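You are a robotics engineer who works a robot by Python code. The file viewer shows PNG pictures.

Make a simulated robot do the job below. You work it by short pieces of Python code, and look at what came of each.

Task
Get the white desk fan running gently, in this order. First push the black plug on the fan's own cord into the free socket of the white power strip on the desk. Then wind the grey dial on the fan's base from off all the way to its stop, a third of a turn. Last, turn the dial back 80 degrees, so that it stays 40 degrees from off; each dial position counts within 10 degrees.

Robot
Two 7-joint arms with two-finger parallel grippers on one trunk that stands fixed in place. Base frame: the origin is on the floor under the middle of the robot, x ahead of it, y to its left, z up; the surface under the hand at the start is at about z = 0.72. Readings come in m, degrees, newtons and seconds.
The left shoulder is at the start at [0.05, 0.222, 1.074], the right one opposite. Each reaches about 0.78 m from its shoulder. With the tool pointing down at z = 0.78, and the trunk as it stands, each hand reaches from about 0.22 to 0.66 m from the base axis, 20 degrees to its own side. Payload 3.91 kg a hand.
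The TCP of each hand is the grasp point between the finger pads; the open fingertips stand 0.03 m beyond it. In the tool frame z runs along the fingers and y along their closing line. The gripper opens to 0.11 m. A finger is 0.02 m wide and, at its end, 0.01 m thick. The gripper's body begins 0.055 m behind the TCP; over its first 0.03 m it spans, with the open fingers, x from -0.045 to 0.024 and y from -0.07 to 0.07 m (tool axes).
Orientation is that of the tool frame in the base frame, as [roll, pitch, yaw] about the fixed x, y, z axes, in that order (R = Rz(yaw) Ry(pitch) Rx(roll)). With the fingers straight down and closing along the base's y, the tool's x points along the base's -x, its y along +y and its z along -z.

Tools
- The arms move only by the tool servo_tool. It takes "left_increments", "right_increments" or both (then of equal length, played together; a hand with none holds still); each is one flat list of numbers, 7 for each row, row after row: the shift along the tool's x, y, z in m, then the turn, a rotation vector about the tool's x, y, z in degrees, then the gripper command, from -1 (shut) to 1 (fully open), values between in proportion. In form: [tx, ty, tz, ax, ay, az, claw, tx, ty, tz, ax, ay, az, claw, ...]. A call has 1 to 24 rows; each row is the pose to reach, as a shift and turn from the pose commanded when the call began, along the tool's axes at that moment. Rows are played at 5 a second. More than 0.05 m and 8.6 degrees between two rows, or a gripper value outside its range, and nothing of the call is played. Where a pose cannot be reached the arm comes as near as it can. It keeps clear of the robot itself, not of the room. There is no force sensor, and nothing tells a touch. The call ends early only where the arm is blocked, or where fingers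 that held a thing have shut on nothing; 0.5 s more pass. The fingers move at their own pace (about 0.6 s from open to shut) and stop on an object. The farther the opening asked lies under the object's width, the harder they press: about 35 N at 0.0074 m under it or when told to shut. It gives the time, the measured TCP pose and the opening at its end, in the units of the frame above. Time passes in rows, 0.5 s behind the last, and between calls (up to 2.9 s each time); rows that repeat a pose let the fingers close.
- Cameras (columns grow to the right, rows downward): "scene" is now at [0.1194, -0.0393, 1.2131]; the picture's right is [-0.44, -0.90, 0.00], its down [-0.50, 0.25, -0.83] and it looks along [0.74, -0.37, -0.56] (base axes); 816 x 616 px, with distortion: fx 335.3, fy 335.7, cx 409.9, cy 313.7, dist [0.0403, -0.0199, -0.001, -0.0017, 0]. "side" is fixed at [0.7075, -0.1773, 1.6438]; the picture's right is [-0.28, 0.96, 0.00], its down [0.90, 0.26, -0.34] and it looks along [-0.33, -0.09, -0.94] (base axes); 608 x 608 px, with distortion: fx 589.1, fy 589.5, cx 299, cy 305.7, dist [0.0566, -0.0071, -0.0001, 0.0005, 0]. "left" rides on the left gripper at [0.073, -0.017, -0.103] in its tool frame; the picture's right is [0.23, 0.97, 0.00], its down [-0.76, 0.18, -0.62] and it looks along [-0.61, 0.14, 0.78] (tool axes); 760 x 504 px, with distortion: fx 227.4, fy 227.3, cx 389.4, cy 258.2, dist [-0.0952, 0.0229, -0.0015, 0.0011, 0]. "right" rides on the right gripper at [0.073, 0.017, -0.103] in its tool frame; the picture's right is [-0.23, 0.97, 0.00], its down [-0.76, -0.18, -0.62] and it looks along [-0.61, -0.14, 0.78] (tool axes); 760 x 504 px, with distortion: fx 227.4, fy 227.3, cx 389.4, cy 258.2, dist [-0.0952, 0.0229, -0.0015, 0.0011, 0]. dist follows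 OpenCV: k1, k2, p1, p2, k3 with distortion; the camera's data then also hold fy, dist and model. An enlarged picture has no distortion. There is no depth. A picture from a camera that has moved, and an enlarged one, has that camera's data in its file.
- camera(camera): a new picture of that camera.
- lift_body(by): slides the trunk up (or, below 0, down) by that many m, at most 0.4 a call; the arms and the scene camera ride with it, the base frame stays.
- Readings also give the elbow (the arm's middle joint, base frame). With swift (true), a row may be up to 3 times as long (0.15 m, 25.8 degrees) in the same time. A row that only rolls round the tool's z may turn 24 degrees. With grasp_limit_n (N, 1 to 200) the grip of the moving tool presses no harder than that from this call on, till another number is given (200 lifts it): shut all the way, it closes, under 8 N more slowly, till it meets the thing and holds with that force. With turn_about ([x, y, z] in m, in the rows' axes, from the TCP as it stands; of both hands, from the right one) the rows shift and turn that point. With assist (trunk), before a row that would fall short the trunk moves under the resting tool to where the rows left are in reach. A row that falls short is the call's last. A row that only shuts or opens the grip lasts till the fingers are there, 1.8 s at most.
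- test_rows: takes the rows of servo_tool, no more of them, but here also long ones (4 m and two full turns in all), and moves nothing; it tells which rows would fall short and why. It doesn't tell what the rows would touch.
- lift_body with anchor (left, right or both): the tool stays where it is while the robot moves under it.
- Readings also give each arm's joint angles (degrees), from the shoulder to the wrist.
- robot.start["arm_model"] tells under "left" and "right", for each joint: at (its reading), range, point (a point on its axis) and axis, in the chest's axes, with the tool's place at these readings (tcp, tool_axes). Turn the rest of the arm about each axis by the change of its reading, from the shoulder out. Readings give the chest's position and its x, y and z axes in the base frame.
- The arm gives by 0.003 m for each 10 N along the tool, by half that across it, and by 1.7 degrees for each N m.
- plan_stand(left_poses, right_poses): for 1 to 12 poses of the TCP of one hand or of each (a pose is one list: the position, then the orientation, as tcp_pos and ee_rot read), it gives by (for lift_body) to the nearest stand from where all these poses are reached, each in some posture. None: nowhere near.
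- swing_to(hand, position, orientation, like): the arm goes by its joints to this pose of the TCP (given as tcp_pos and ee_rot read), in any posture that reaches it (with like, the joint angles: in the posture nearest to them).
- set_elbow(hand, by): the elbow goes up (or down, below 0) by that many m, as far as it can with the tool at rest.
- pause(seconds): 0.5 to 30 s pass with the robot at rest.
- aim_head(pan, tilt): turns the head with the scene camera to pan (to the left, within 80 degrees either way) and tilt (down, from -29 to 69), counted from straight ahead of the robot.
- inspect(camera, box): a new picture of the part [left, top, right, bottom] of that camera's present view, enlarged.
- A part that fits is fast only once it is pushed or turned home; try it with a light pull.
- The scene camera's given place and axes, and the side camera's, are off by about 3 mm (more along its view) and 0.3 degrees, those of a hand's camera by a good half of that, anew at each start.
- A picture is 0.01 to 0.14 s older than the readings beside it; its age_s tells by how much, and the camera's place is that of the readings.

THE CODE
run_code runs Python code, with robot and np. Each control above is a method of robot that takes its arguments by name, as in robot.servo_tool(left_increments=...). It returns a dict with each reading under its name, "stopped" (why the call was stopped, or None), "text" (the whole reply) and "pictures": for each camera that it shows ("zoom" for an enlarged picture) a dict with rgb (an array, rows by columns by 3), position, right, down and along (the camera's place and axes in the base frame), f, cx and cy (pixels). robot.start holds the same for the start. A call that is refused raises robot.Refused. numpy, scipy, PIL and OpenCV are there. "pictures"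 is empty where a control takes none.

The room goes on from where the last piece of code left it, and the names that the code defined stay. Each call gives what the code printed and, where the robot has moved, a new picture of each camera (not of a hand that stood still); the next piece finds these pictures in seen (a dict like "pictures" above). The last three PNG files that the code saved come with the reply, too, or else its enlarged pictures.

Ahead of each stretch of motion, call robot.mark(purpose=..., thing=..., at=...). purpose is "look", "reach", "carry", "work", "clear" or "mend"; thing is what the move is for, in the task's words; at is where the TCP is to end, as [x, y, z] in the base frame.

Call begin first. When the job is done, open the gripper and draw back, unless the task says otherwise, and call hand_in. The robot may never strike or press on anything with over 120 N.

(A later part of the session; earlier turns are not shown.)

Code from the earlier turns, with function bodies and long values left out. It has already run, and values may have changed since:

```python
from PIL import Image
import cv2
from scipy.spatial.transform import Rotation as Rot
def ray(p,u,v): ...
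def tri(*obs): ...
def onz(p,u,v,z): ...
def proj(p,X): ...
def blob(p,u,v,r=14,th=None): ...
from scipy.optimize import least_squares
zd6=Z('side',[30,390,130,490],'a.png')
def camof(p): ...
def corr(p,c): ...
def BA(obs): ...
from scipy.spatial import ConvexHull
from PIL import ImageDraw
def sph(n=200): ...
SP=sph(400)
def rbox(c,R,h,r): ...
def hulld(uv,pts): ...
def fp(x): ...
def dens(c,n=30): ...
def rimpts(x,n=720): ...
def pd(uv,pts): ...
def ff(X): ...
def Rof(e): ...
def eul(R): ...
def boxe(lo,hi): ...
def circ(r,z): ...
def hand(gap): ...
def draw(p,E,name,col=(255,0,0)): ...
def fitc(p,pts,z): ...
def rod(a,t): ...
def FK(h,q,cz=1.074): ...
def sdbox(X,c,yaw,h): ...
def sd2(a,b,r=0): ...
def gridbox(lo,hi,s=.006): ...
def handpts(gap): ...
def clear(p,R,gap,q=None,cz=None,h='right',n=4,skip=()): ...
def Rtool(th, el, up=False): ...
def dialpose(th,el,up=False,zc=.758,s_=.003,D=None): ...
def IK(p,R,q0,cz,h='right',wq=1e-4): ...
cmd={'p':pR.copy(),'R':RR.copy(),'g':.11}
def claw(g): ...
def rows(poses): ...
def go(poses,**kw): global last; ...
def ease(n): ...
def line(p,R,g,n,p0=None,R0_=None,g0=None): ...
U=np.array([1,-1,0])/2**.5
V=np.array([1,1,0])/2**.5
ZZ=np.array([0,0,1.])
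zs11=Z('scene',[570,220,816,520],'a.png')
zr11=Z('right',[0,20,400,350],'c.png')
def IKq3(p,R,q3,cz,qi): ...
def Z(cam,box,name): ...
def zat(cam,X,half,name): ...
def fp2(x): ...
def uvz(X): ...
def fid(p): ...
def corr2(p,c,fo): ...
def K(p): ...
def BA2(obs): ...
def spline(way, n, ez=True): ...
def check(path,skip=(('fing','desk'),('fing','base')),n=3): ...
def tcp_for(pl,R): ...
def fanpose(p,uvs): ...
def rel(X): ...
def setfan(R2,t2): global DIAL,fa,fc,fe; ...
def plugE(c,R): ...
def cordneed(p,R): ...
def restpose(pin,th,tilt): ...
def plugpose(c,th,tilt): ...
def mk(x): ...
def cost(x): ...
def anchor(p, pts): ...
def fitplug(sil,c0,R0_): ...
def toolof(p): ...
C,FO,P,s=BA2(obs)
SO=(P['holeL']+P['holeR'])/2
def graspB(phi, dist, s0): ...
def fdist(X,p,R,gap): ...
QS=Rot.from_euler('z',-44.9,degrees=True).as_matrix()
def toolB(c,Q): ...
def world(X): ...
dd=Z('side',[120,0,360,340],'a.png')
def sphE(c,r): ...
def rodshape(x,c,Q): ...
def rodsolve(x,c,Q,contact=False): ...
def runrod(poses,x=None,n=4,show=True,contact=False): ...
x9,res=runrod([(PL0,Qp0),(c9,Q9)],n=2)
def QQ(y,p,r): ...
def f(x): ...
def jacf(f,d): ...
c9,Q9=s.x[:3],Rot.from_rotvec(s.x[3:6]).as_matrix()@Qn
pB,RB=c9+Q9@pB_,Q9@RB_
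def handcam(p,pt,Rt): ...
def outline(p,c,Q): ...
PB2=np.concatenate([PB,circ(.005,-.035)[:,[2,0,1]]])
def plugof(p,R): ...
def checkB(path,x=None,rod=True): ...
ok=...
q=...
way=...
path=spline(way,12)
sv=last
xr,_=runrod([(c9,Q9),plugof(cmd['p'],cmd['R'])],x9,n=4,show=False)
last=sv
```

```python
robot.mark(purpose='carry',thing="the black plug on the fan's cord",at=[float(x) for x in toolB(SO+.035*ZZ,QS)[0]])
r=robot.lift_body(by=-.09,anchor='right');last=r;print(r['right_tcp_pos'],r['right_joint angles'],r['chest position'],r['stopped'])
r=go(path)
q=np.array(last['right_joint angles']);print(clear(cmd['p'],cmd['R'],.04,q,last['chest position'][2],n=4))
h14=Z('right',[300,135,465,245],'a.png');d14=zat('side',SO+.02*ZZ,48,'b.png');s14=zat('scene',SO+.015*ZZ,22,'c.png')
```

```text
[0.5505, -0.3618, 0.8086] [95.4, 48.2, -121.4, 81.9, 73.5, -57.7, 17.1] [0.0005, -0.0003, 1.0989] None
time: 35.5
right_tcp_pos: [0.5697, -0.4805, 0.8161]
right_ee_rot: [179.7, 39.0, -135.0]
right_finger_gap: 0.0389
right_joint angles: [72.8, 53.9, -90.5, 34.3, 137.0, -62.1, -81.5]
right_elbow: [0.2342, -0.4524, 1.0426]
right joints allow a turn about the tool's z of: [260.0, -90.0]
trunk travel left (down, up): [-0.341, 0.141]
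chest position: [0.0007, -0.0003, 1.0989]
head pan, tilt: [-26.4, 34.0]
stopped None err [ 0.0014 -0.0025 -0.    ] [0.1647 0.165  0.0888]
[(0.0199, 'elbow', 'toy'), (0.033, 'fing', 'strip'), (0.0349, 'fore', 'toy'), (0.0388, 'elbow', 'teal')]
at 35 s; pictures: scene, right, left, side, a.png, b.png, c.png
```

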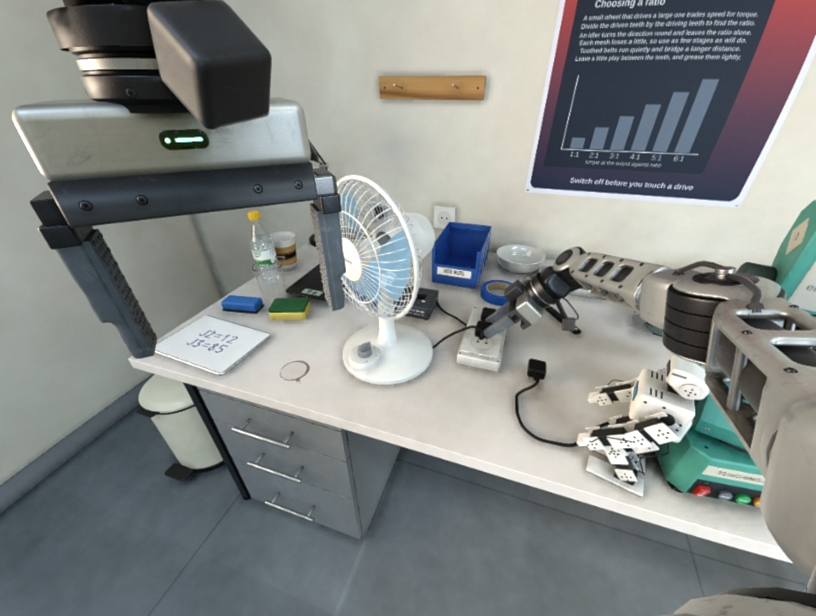

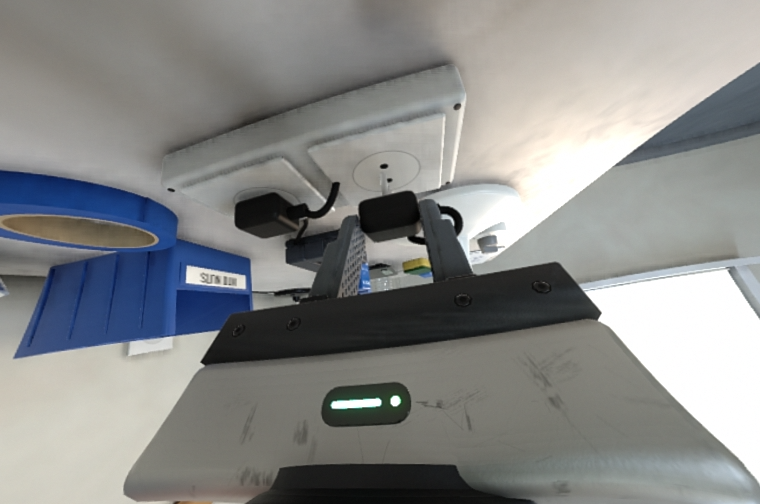

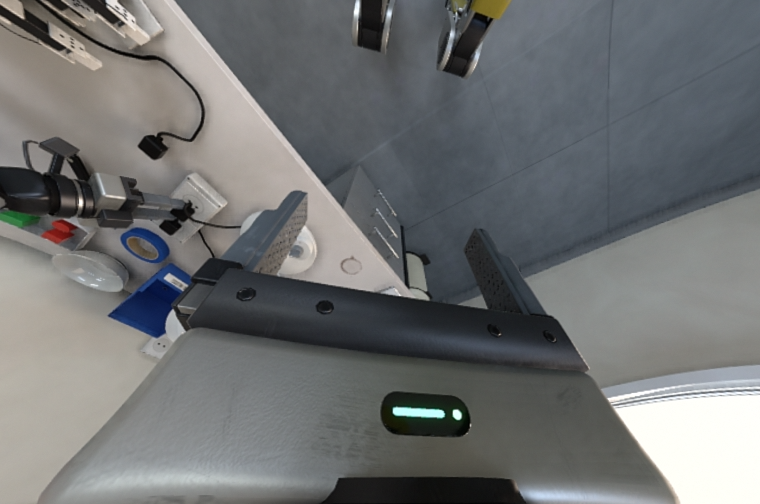

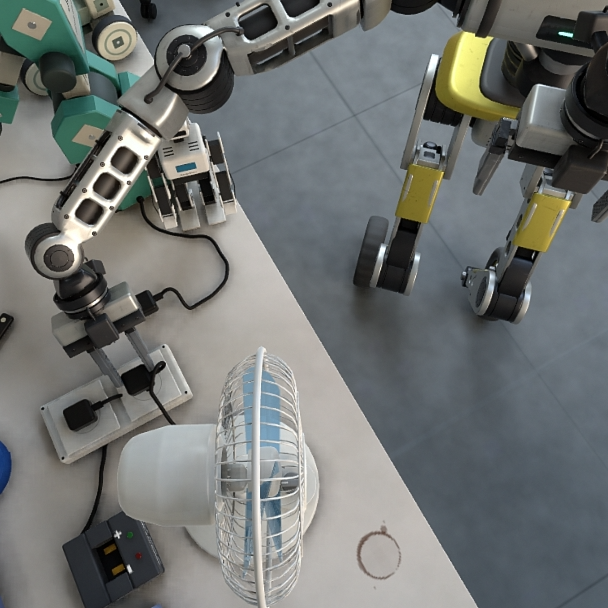

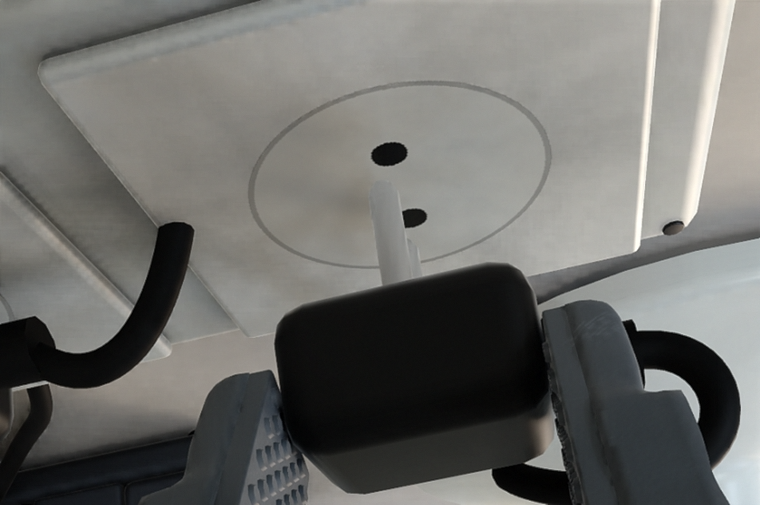

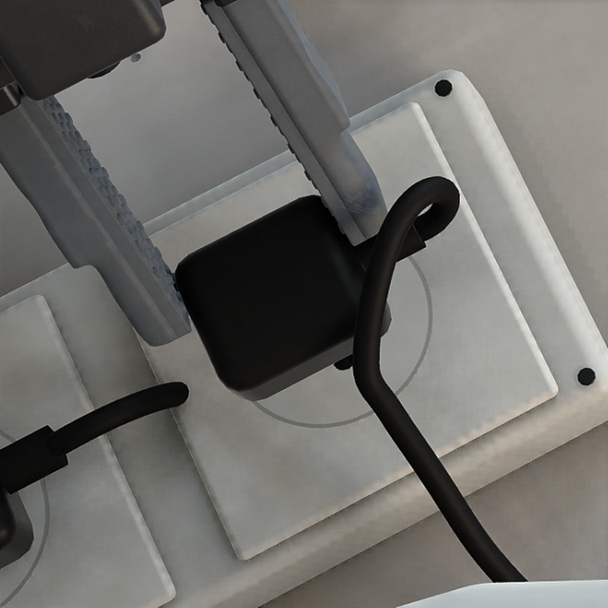

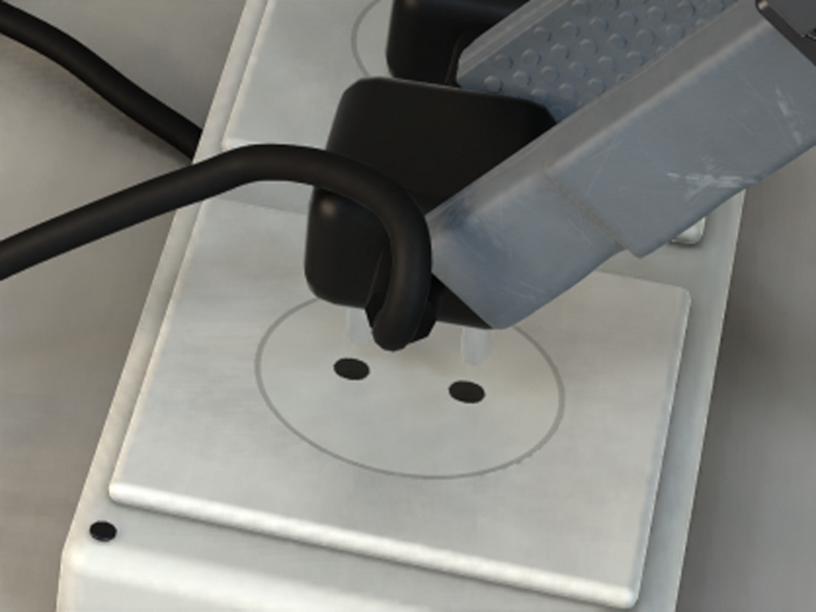

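```python
def crop(p,box,sc,name,lo=None,hi=None,E=()):
    a=p['rgb'][box[1]:box[3],box[0]:box[2]].astype(float)
    lo=np.percentile(a,25) if lo is None else lo;hi=a.max() if hi is None else hi
    a=np.clip((a-lo)/(hi-lo),0,1)*255;im=Image.fromarray(cv2.resize(a.astype(np.uint8),None,fx=sc,fy=sc,interpolation=cv2.INTER_CUBIC));d=ImageDraw.Draw(im)
    for e in E:
        uv=(proj(p,e)-box[:2]+.5)*sc-.5;d.line([tuple(x) for x in uv],fill=(255,0,0))
    im.save(name)
h14b=Z('right',[160,60,490,280],'a.png')
pts={k:blob(h14b,*proj(K(h14b),P[k])[0],12)[1:] for k in ('scrR','holeR','scrFR')};print(pts)
def anchor2(items,sig=(.0008,.0015)):
    p0=items[0][0]
    def f(x):
        return np.concatenate([(proj(corr(p,{camof(p):C[camof(p)]+x}),P[k])[0]-uv)/.7 for p,k,uv in items]+[x/np.array([sig[0]]*3+[sig[1]]*3)])
    s=least_squares(f,np.zeros(6),x_scale=.001);FO[fid(p0)]=s.x;print('anchor',s.x[:3],np.degrees(s.x[3:]),s.fun[:-6].round(1))
anchor2([(h14,'holeR',blob(h14,389,153,24)[1:]),(h14,'scrL',(673,227.5))]+[(h14b,k,uv) for k,uv in pts.items()])
anchor2([(s14,'holeL',blob(s14,351,369,22)[1:]),(s14,'holeR',blob(s14,467,392,22)[1:]),(s14,'scrL',blob(s14,103,531,20)[1:])])
anchor2([(d14,'scrL',blob(d14,586,376,14)[1:]),(d14,'scrR',blob(d14,443,88,14)[1:])])
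pt,Rt=toolof(h14);print('tool-cmd',pt-cmd['p'],Rot.from_matrix(Rt@cmd['R'].T).as_rotvec(degrees=True))
c,Q=plugof(pt,Rt);print('from grip',QS.T@(c-SO),Rot.from_matrix(QS.T@Q).as_rotvec(degrees=True))
sil14=[(K(h14),[(300,307),(350,293),(440,272),(490,262),(520,270),(535,300),(275,345),(281,400),(320,470),(355,493),(420,483),(480,471),(545,454)]),
(K(s14),[(365,78),(345,92),(328,135),(310,205),(304,270),(320,299),(355,307),(450,322),(430,85),(520,99),(548,113)]),
(K(d14),[(176,272),(190,252),(250,221),(305,196),(200,345),(225,388),(255,399),(300,378),(345,357)])]
c,Q=fitplug(sil14,c,Q);print('from outline',QS.T@(c-SO),Rot.from_matrix(QS.T@Q).as_rotvec(degrees=True))
def pinE(p,c,Q):
    E=[]
    for s_ in(-1,1):
        B_=np.concatenate([SP*.0024+[0,s_*.0095,z] for z in(-.0116,-.0276)])@Q.T+c;H=ConvexHull(proj(p,B_));E.append(B_[list(H.vertices)+[H.vertices[0]]])
    return E
crop(K(h14),[320,130,480,300],4,'a.png',100,170,pinE(K(h14),c,Q));crop(K(s14),[320,290,510,420],4,'b.png',140,210,pinE(K(s14),c,Q))
```

```text
{'scrR': (np.float64(678.7065217391304), np.float64(124.85326086956522)), 'holeR': (np.float64(520.4685314685315), np.float64(260.97202797202794)), 'scrFR': (np.float64(37.853658536585364), np.float64(301.0731707317073))}
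anchor [-0.0002 -0.0003  0.0004] [ 0.0573 -0.0308 -0.0217] [-0.1  0.4 -0.1 -1.2  0.1  0.7  0.3  0.2 -0.2 -0.2]
anchor [0.     0.0001 0.0001] [-0.0041 -0.0137 -0.0222] [-0.  -0.1 -0.3 -0.2  0.3  0.3]
anchor [-0.      0.     -0.0001] [-0.0069 -0.0072 -0.0099] [ 0.2  0.1 -0.2 -0.1]
tool-cmd [ 0.0017 -0.0009  0.0008] [0.1975 0.0986 0.0067]
from grip [0.0018 0.0006 0.0359] [0.0703 0.2093 0.0067]
[-1.   1.2  1.5  0.1  0.3 -0.9 -1.3 -0.   1.2 -0.7  0.5  0.5  2.3 -0.3 -0.5  1.5 -0.7 -0.8  2.1  1.1 -1.3  0.1  1.3 -1.7 -1.2  0.2  0.5 -1.8  3.2
  1.7 -1.8 -2.4 -0.3]
from outline [0.0018 0.0007 0.0354] [-1.1527 -0.2908 -0.2308]
at 35 s; pictures: a.png, b.png
```

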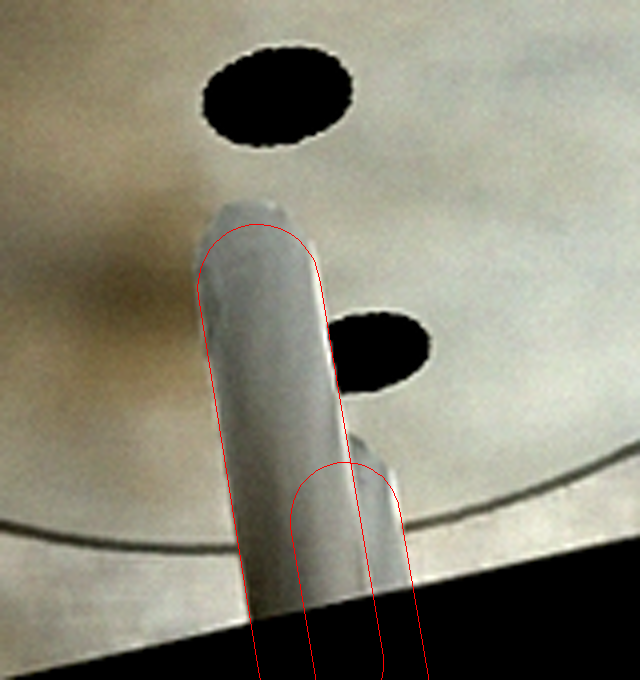

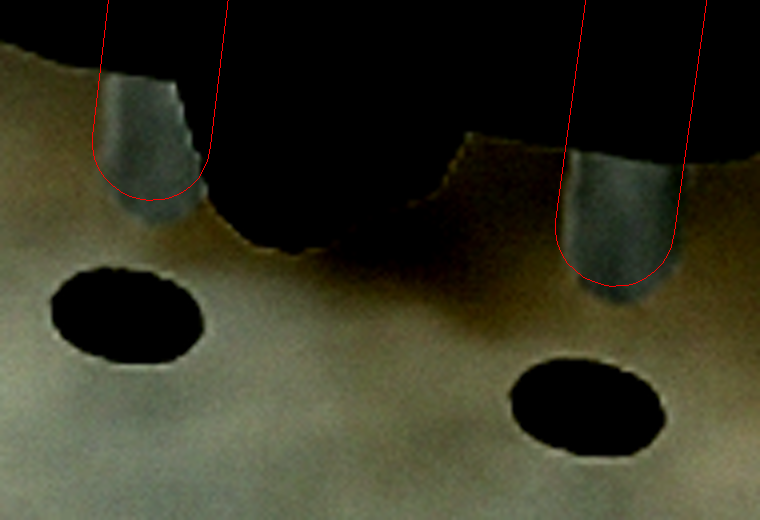

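```python
# treat the measured plug pose as the commanded one
pB_,RB_=Q.T@(pt-c),Q.T@Rt;cmd['p'],cmd['R']=pt,Rt
Qt=QS@Rot.from_rotvec(np.radians([-.3,-.1,0])).as_matrix()
def ins(z): return (*toolB(SO+z*ZZ+.0003*V,Qt),0)
robot.mark(purpose='work',thing="the black plug, into the free socket of the power strip",at=[float(x) for x in ins(.0116)[0]])
r=go([ins(z) for z in (.0345,.0335,.032,.030,.028,.026)])
def lookplug():
    global hh,dd,ss
    hh=Z('right',[300,135,465,245],'a.png');dd=zat('side',SO+.02*ZZ,48,'b.png');ss=zat('scene',SO+.015*ZZ,22,'c.png')
    hq=handcam(hh,pt,Rt);draw(hq,outline(hq,c,Q),'a.png')
    print(clear(cmd['p'],cmd['R'],.04,np.array(last['right_joint angles']),last['chest position'][2],n=3))
lookplug()
```

```text
time: 36.9
right_tcp_pos: [0.5678, -0.4787, 0.8072]
right_ee_rot: [179.5, 39.9, -135.2]
right_finger_gap: 0.0389
right_joint angles: [70.9, 54.0, -89.5, 34.8, 137.9, -61.0, -82.5]
right_elbow: [0.2331, -0.4529, 1.0379]
right joints allow a turn about the tool's z of: [260.0, -90.0]
trunk travel left (down, up): [-0.341, 0.141]
chest position: [0.0007, -0.0004, 1.0989]
head pan, tilt: [-26.4, 34.0]
stopped None err [-0.0005 -0.0003  0.0001] [-0.0265  0.0049 -0.2215]
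[(0.0119, 'elbow', 'toy'), (0.024, 'fing', 'strip'), (0.0269, 'fore', 'toy')]
at 37 s; pictures: scene, right, side, b.png, c.png, a.png
```

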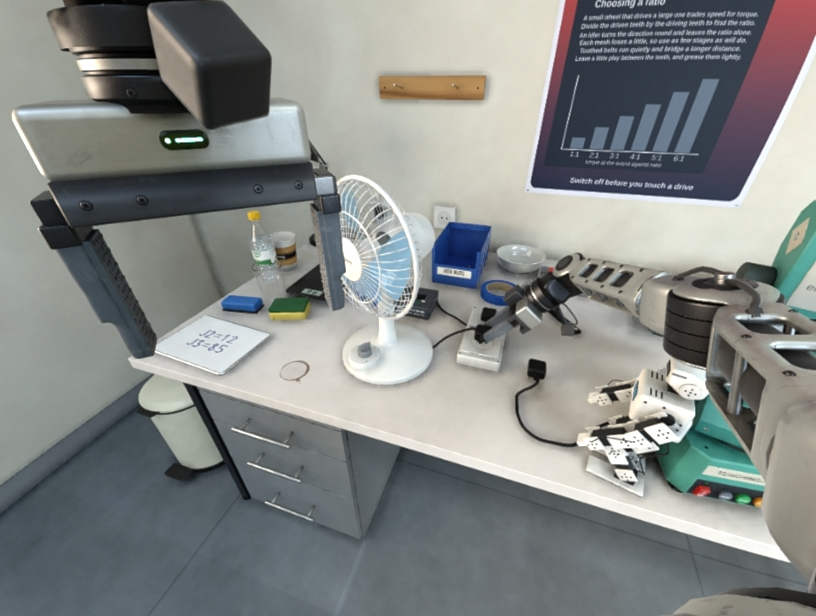

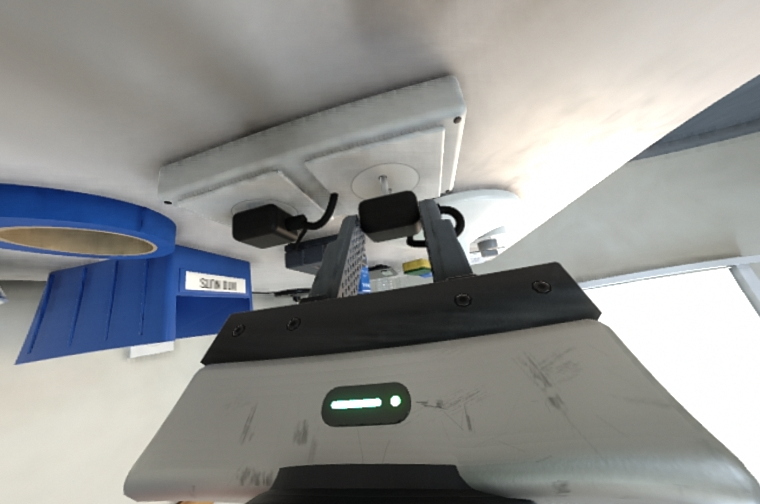

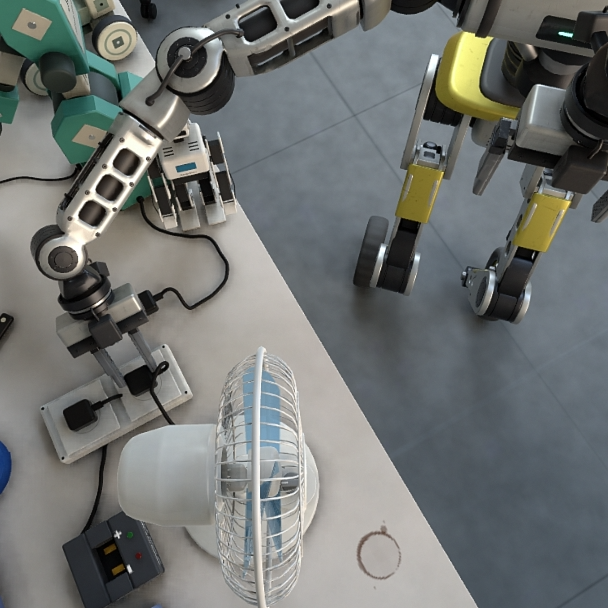

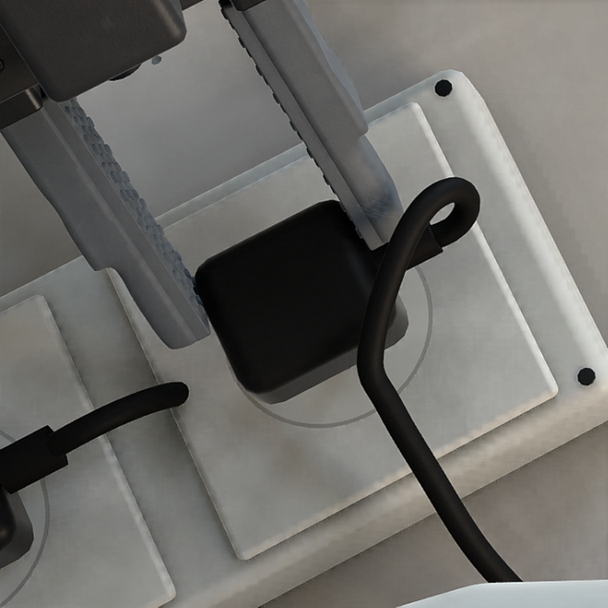

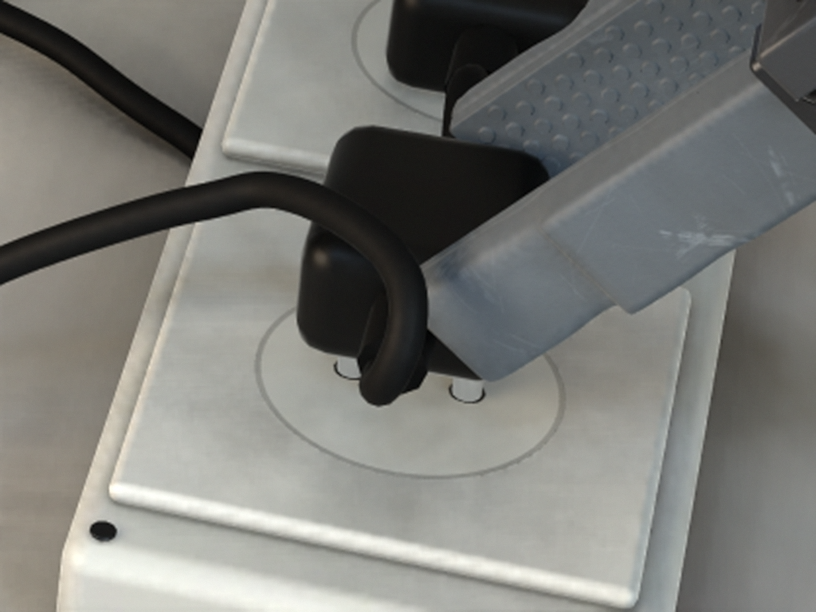

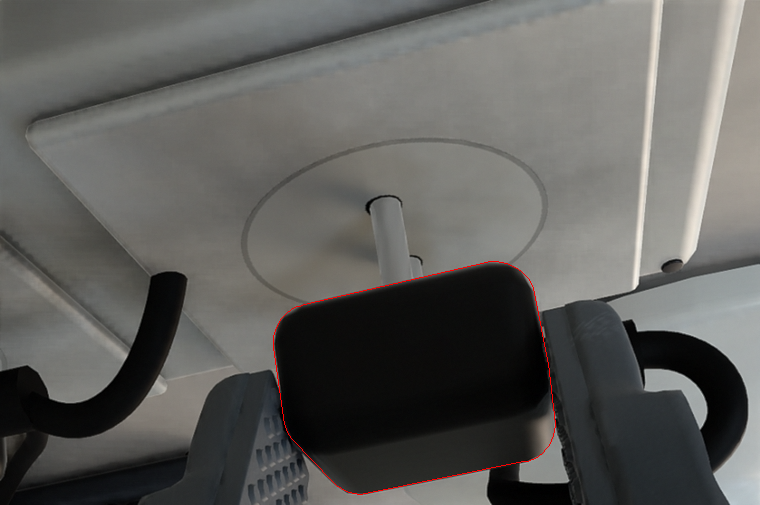

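```python
q=np.array(last['right_joint angles']);_,_,pts,axs=FK('right',q,1.099)
def toygap(q,cz):
    _,_,pts,axs=FK('right',q,cz);ax=axs[3];e1=np.cross(ax,[1,0,0]);e1/=np.linalg.norm(e1);Rw=np.stack([e1,np.cross(ax,e1),ax],1)
    drum=np.concatenate([circ(r_,z)@Rw.T+pts[3] for z in(-.048,.048) for r_ in (.02,.044)])
    fore=np.linspace(pts[4]-.07*axs[4],pts[5],14)
    return world(drum)['toy'].min().round(3),(world(fore)['toy'].min()-.043).round(3)
print(toygap(q,1.099),toygap(IKq3(*ins(.009)[:2],-86,1.099,q)[0],1.099))
robot.mark(purpose='work',thing="the black plug, into the free socket of the power strip",at=[float(x) for x in ins(.0116)[0]])
r=go([ins(z) for z in (.023,.019,.015,.012,.009,.007,.0055)])
lookplug()
```

```text
(np.float64(0.028), np.float64(0.024)) (np.float64(0.017), np.float64(0.015))
time: 38.4
right_tcp_pos: [0.5661, -0.4795, 0.7948]
right_ee_rot: [179.9, 41.0, -134.9]
right_finger_gap: 0.0389
right_joint angles: [68.5, 52.2, -87.3, 30.9, 139.5, -61.6, -85.8]
right_elbow: [0.2332, -0.4458, 1.028]
right joints allow a turn about the tool's z of: [260.0, -90.0]
trunk travel left (down, up): [-0.341, 0.141]
chest position: [-0.0005, 0.0011, 1.1]
head pan, tilt: [-26.4, 34.0]
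stopped None err [-0.0022 -0.0011  0.0082] [ 0.5371 -0.9876 -0.1812]
[(0.0035, 'fing', 'strip'), (0.0041, 'elbow', 'toy'), (0.0191, 'fore', 'toy')]
at 38 s; pictures: scene, right, side, b.png, c.png, a.png
```

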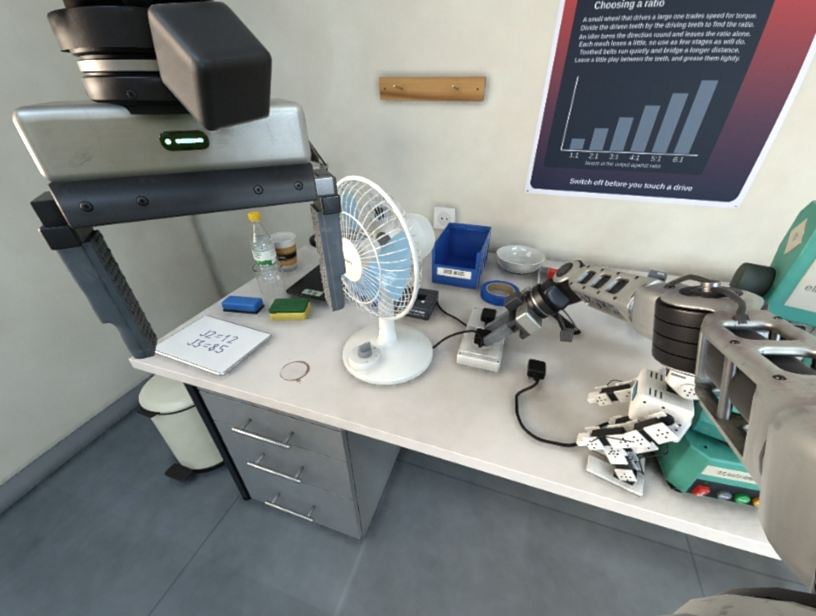

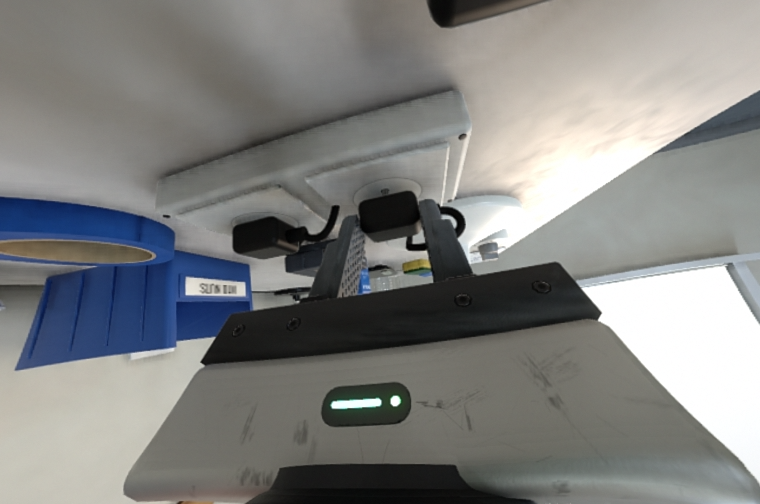

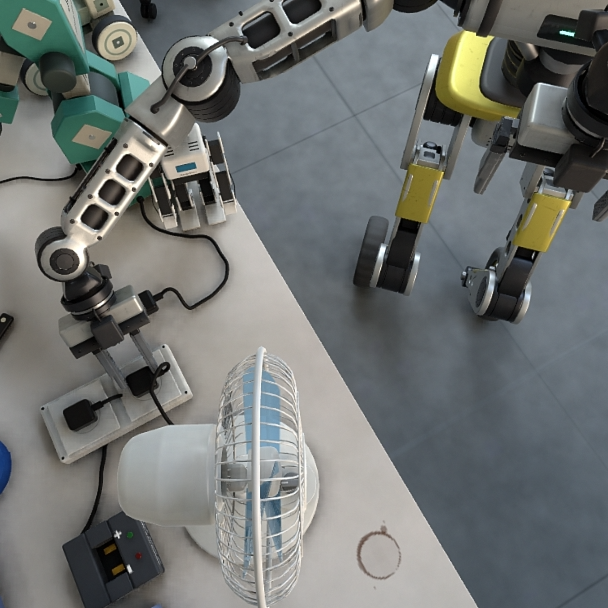

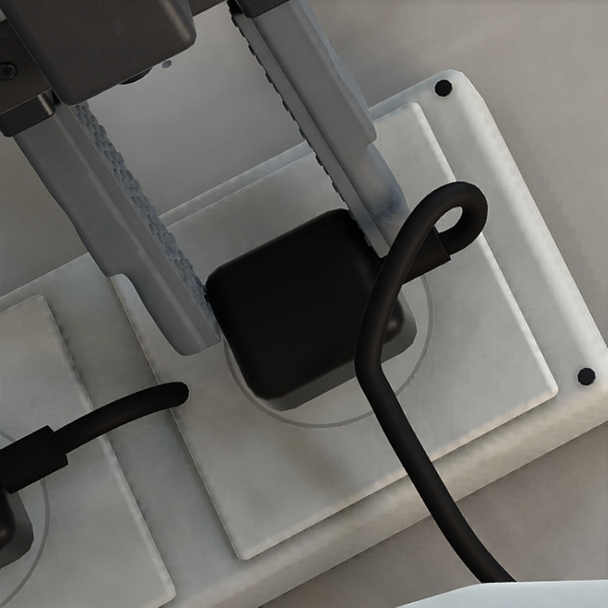

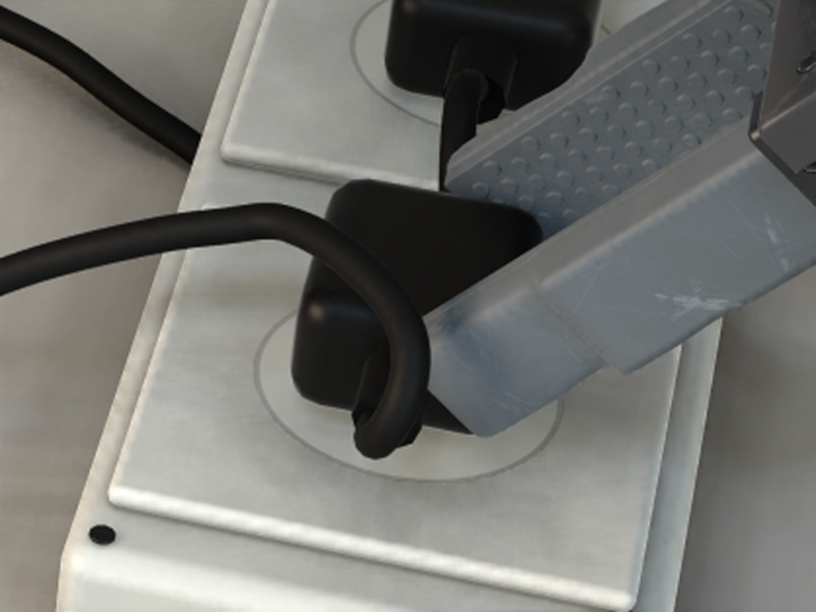

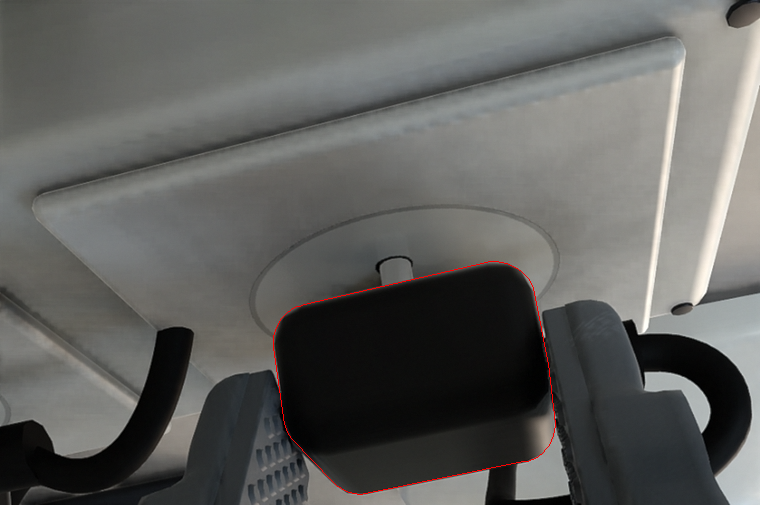

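```python
def toolnow():
    global hb
    hb=Z('right',[150,70,490,296],'x.png')
    pts={k:blob(hb,*proj(K(hb),P[k])[0],12)[1:] for k in ('scrR','scrFR')}
    anchor2([(hb,k,uv) for k,uv in pts.items()]+[(hh,'scrL',blob(hh,*proj(K(hh),P['scrL'])[0],14)[1:])])
    p_,R_=toolof(hb);c_,Q_=plugof(p_,R_);print('plug',QS.T@(c_-SO),Rot.from_matrix(QS.T@Q_).as_rotvec(degrees=True),'tool-cmd',QS.T@(p_-cmd['p']))
    d=R_.T@(p_-cmd['p']);print('force',QS.T@R_@(d/np.array([.00015,.00015,.0003])))
toolnow()
ho=Z('right',[215,195,335,275],'a.png');do=Z('side',[45,380,115,450],'b.png');so=zat('scene',SO+.1*U+.012*ZZ,18,'c.png')
FO[fid(so)]=np.zeros(6)
co=SO+.0985*U+.0116*ZZ
silo=[(K(zd6),[(197,130),(207,115),(260,87),(325,55),(348,62),(215,195),(240,241),(275,252),(340,220),(400,190),(406,175)])]
for p,n in((ho,'a'),(do,'b'),(so,'c')): draw(K(p),outline(K(p),co,QS),n+'.png')
```

```text
anchor [-0.0003  0.0005 -0.0001] [ 0.0611 -0.0509 -0.0348] [ 0.1  1.5 -0.5  0.2  0.2 -1.2]
plug [-0.0006  0.0003  0.0167] [ 0.7156 -0.4551 -0.4094] tool-cmd [-0.0009 -0.0005  0.0107]
force [-6.2848 14.9576 50.2718]
at 38 s; pictures: a.png, b.png, c.png
```

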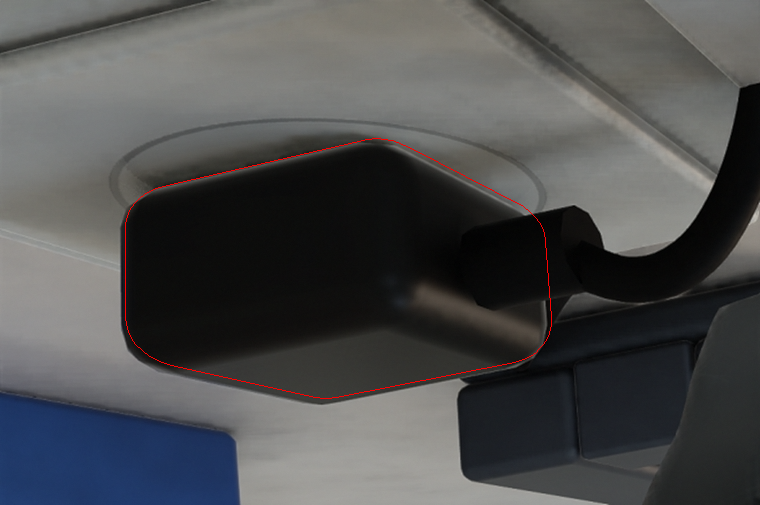

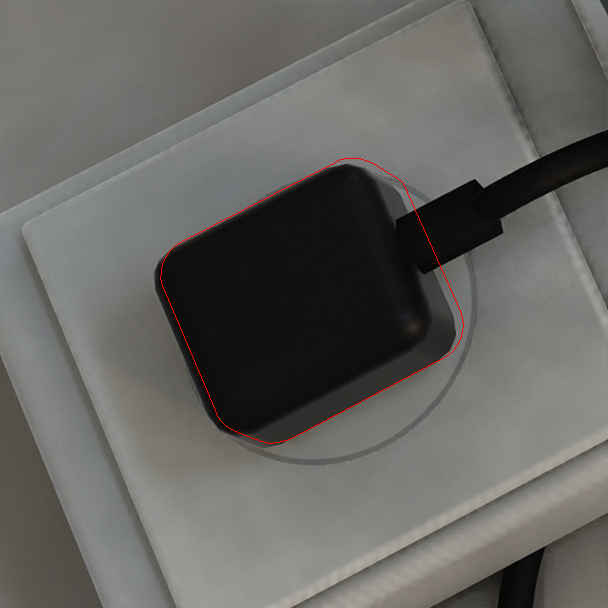

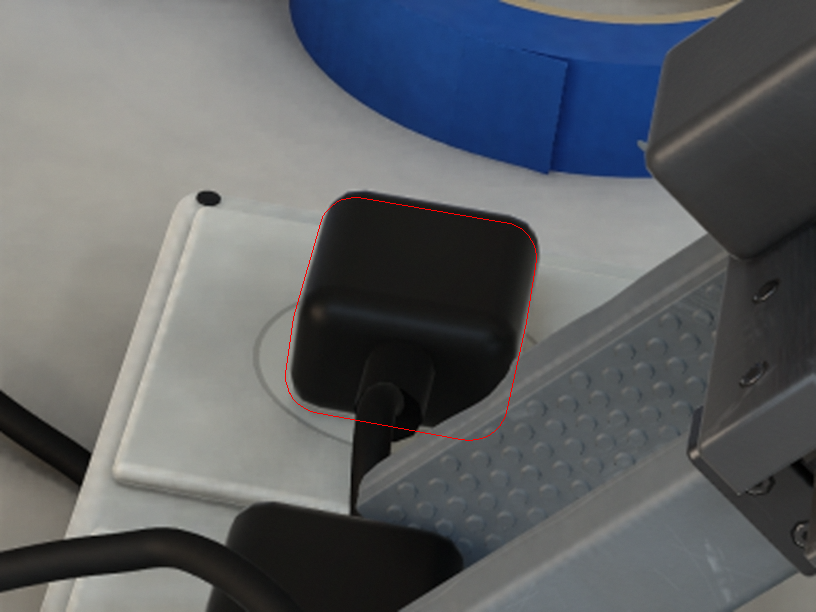

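```python
def press(z,F,du=-.0003):
    cc=SO+z*ZZ+du*U;p,R=toolB(cc,QS);Fv=F*ZZ
    d=R@(np.array([.00015,.00015,.0003])*(R.T@Fv));w=np.radians(1.7)*np.cross(cc-p,Fv)
    return p-d,Rot.from_rotvec(-w).as_matrix()@R,0
robot.mark(purpose='work',thing="the black plug, into the free socket of the power strip",at=[float(x) for x in ins(.0116)[0]])
print(QS.T@(press(.012,35)[0]-cmd['p']))
r=go([press(.0165,32),press(.0145,34),press(.013,35),press(.012,35)])
lookplug();toolnow()
```

```text
[-0.0003  0.0021 -0.0019]
time: 39.4
right_tcp_pos: [0.5678, -0.4791, 0.7956]
right_ee_rot: [179.7, 39.9, -134.8]
right_finger_gap: 0.0389
right_joint angles: [69.0, 51.1, -87.6, 29.2, 138.4, -62.6, -85.5]
right_elbow: [0.2396, -0.4419, 1.03]
right joints allow a turn about the tool's z of: [260.0, -90.0]
trunk travel left (down, up): [-0.341, 0.141]
chest position: [-0.0009, 0.0014, 1.0999]
head pan, tilt: [-26.4, 34.0]
stopped None err [-0.0018 -0.0025  0.0109] [ 0.7092 -1.0601  0.0534]
[(0.0013, 'fing', 'strip'), (0.007, 'elbow', 'toy'), (0.022, 'fore', 'toy')]
anchor [-0.0013  0.0008 -0.0003] [ 0.0894  0.0006 -0.094 ] [-2.   2.3 -0.9  0.4  1.9 -1.9]
plug [-0.0013  0.0007  0.0159] [-0.3357 -0.3829  0.0473] tool-cmd [-0.0011 -0.0017  0.0124]
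force [-7.4505 11.3505 55.475 ]
at 39 s; pictures: scene, side, c.png, a.png, x.png
```

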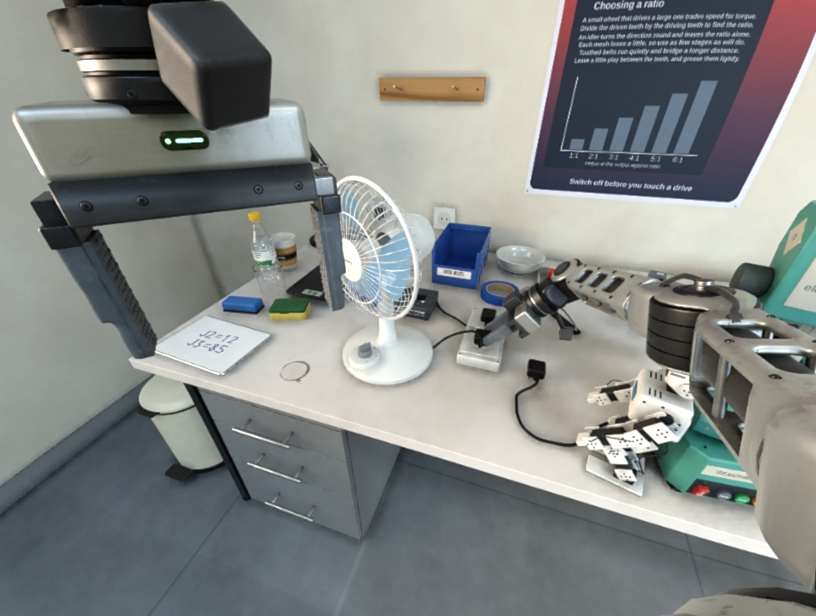

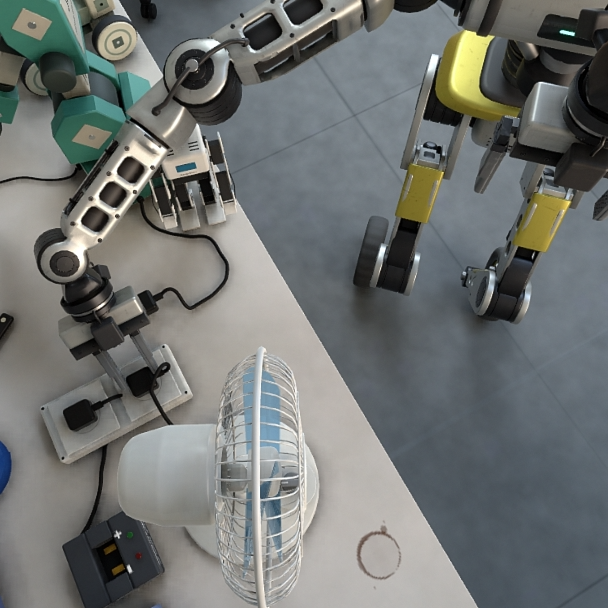

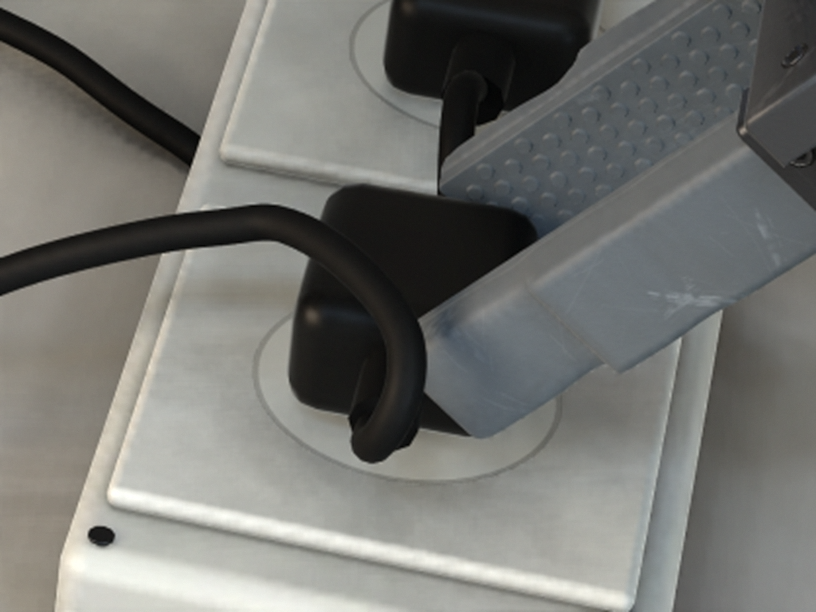

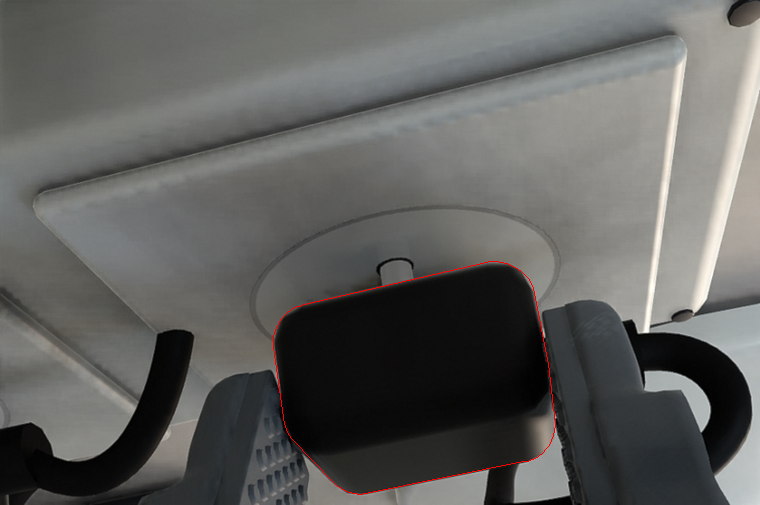

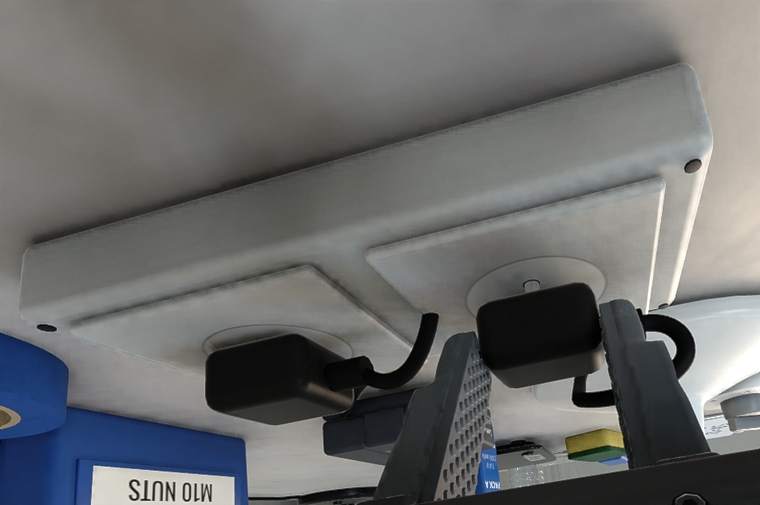

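```python
t1=zat('scene',np.array([.25,-.49,.96]),60,'a.png')
t2_=zat('scene',np.array([.49,-.53,.80]),50,'b.png')
t3=Z('left',[0,0,200,200],'c.png')
print(toygap(np.array(last['right_joint angles']),1.1))
```

```text
(np.float64(0.021), np.float64(0.018))
at 39 s; pictures: a.png, b.png, c.png
```

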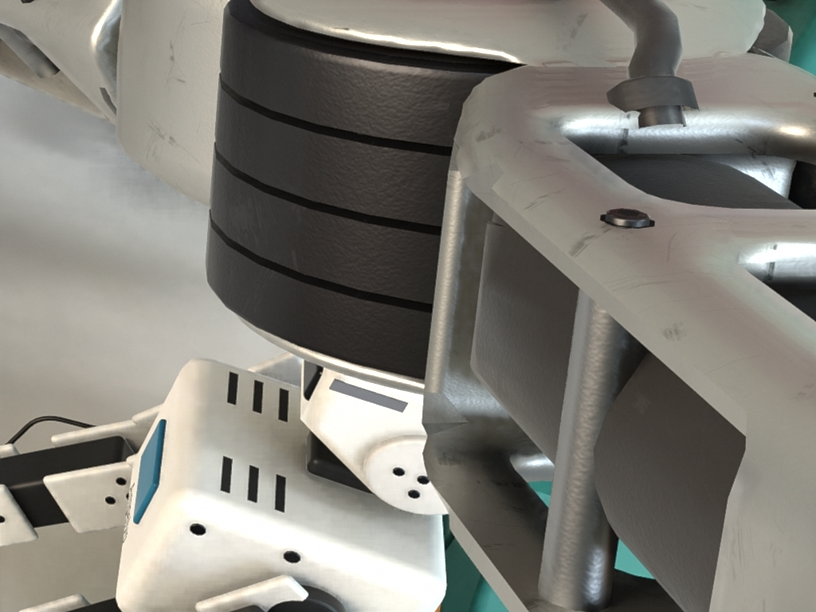

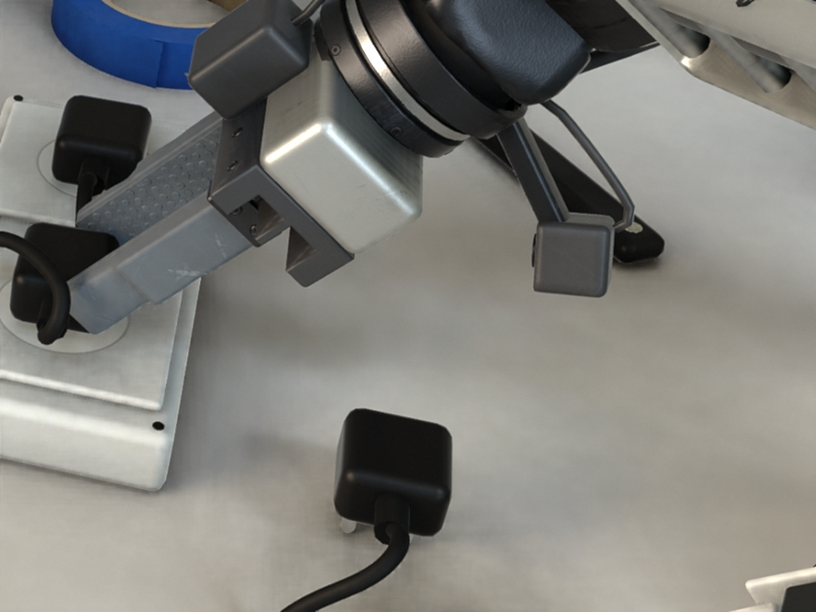

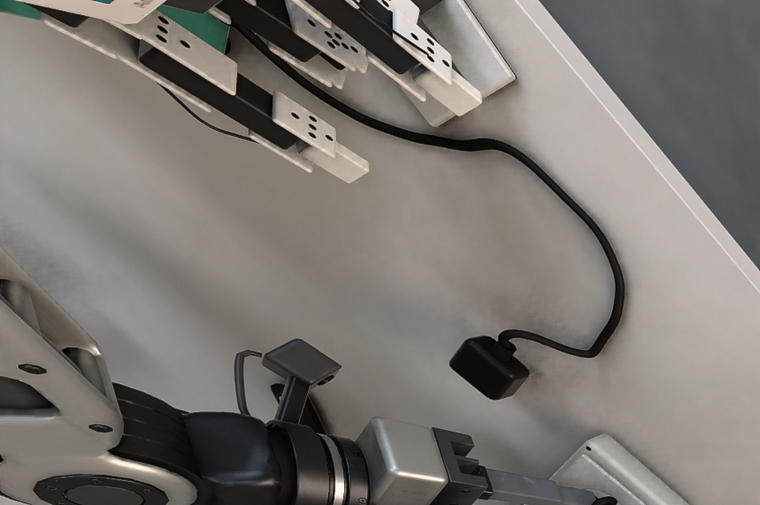

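```python
print(proj(K(t1),tri((K(zs11),524,317),(K(zr11),473,222))[0]))
def press2(z,dz):
    cc=SO+z*ZZ;p,R=toolB(cc,QS);k=dz/.0124
    return p-dz*ZZ+k*(.0019*V+.0005*U),Rot.from_rotvec(-np.radians(1.25*k)*U).as_matrix()@R,0
robot.mark(purpose='work',thing="the black plug, into the free socket of the power strip",at=[float(x) for x in ins(.0116)[0]])
r=go([press2(.0155,.0135),press2(.015,.0145),press2(.014,.015),press2(.013,.0155)])
lookplug();toolnow()
```

```text
[[428.0512 476.4666]]
time: 40.4
right_tcp_pos: [0.5681, -0.479, 0.7893]
right_ee_rot: [179.6, 40.4, -134.9]
right_finger_gap: 0.0389
right_joint angles: [68.1, 50.0, -86.8, 26.9, 139.0, -63.4, -86.9]
right_elbow: [0.2416, -0.4364, 1.0222]
right joints allow a turn about the tool's z of: [260.0, -80.0]
trunk travel left (down, up): [-0.341, 0.141]
chest position: [-0.001, 0.0015, 1.0999]
head pan, tilt: [-26.4, 34.0]
stopped None err [-0.0021 -0.0015  0.0108] [ 1.0953 -1.3663  0.0159]
[(-0.0049, 'fing', 'strip'), (0.0042, 'elbow', 'toy'), (0.0192, 'fore', 'toy')]
anchor [ 0.0002  0.0008 -0.0004] [ 0.3353 -0.0645 -0.1604] [-1.1  6.8 -2.   0.9  2.1 -5.7]
plug [-0.0008  0.0002  0.0111] [-0.2093 -0.3034  0.1006] tool-cmd [-0.0016 -0.0021  0.0137]
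force [-10.7584  11.227   61.0179]
at 40 s; pictures: scene, right, side, c.png, a.png, x.png
```

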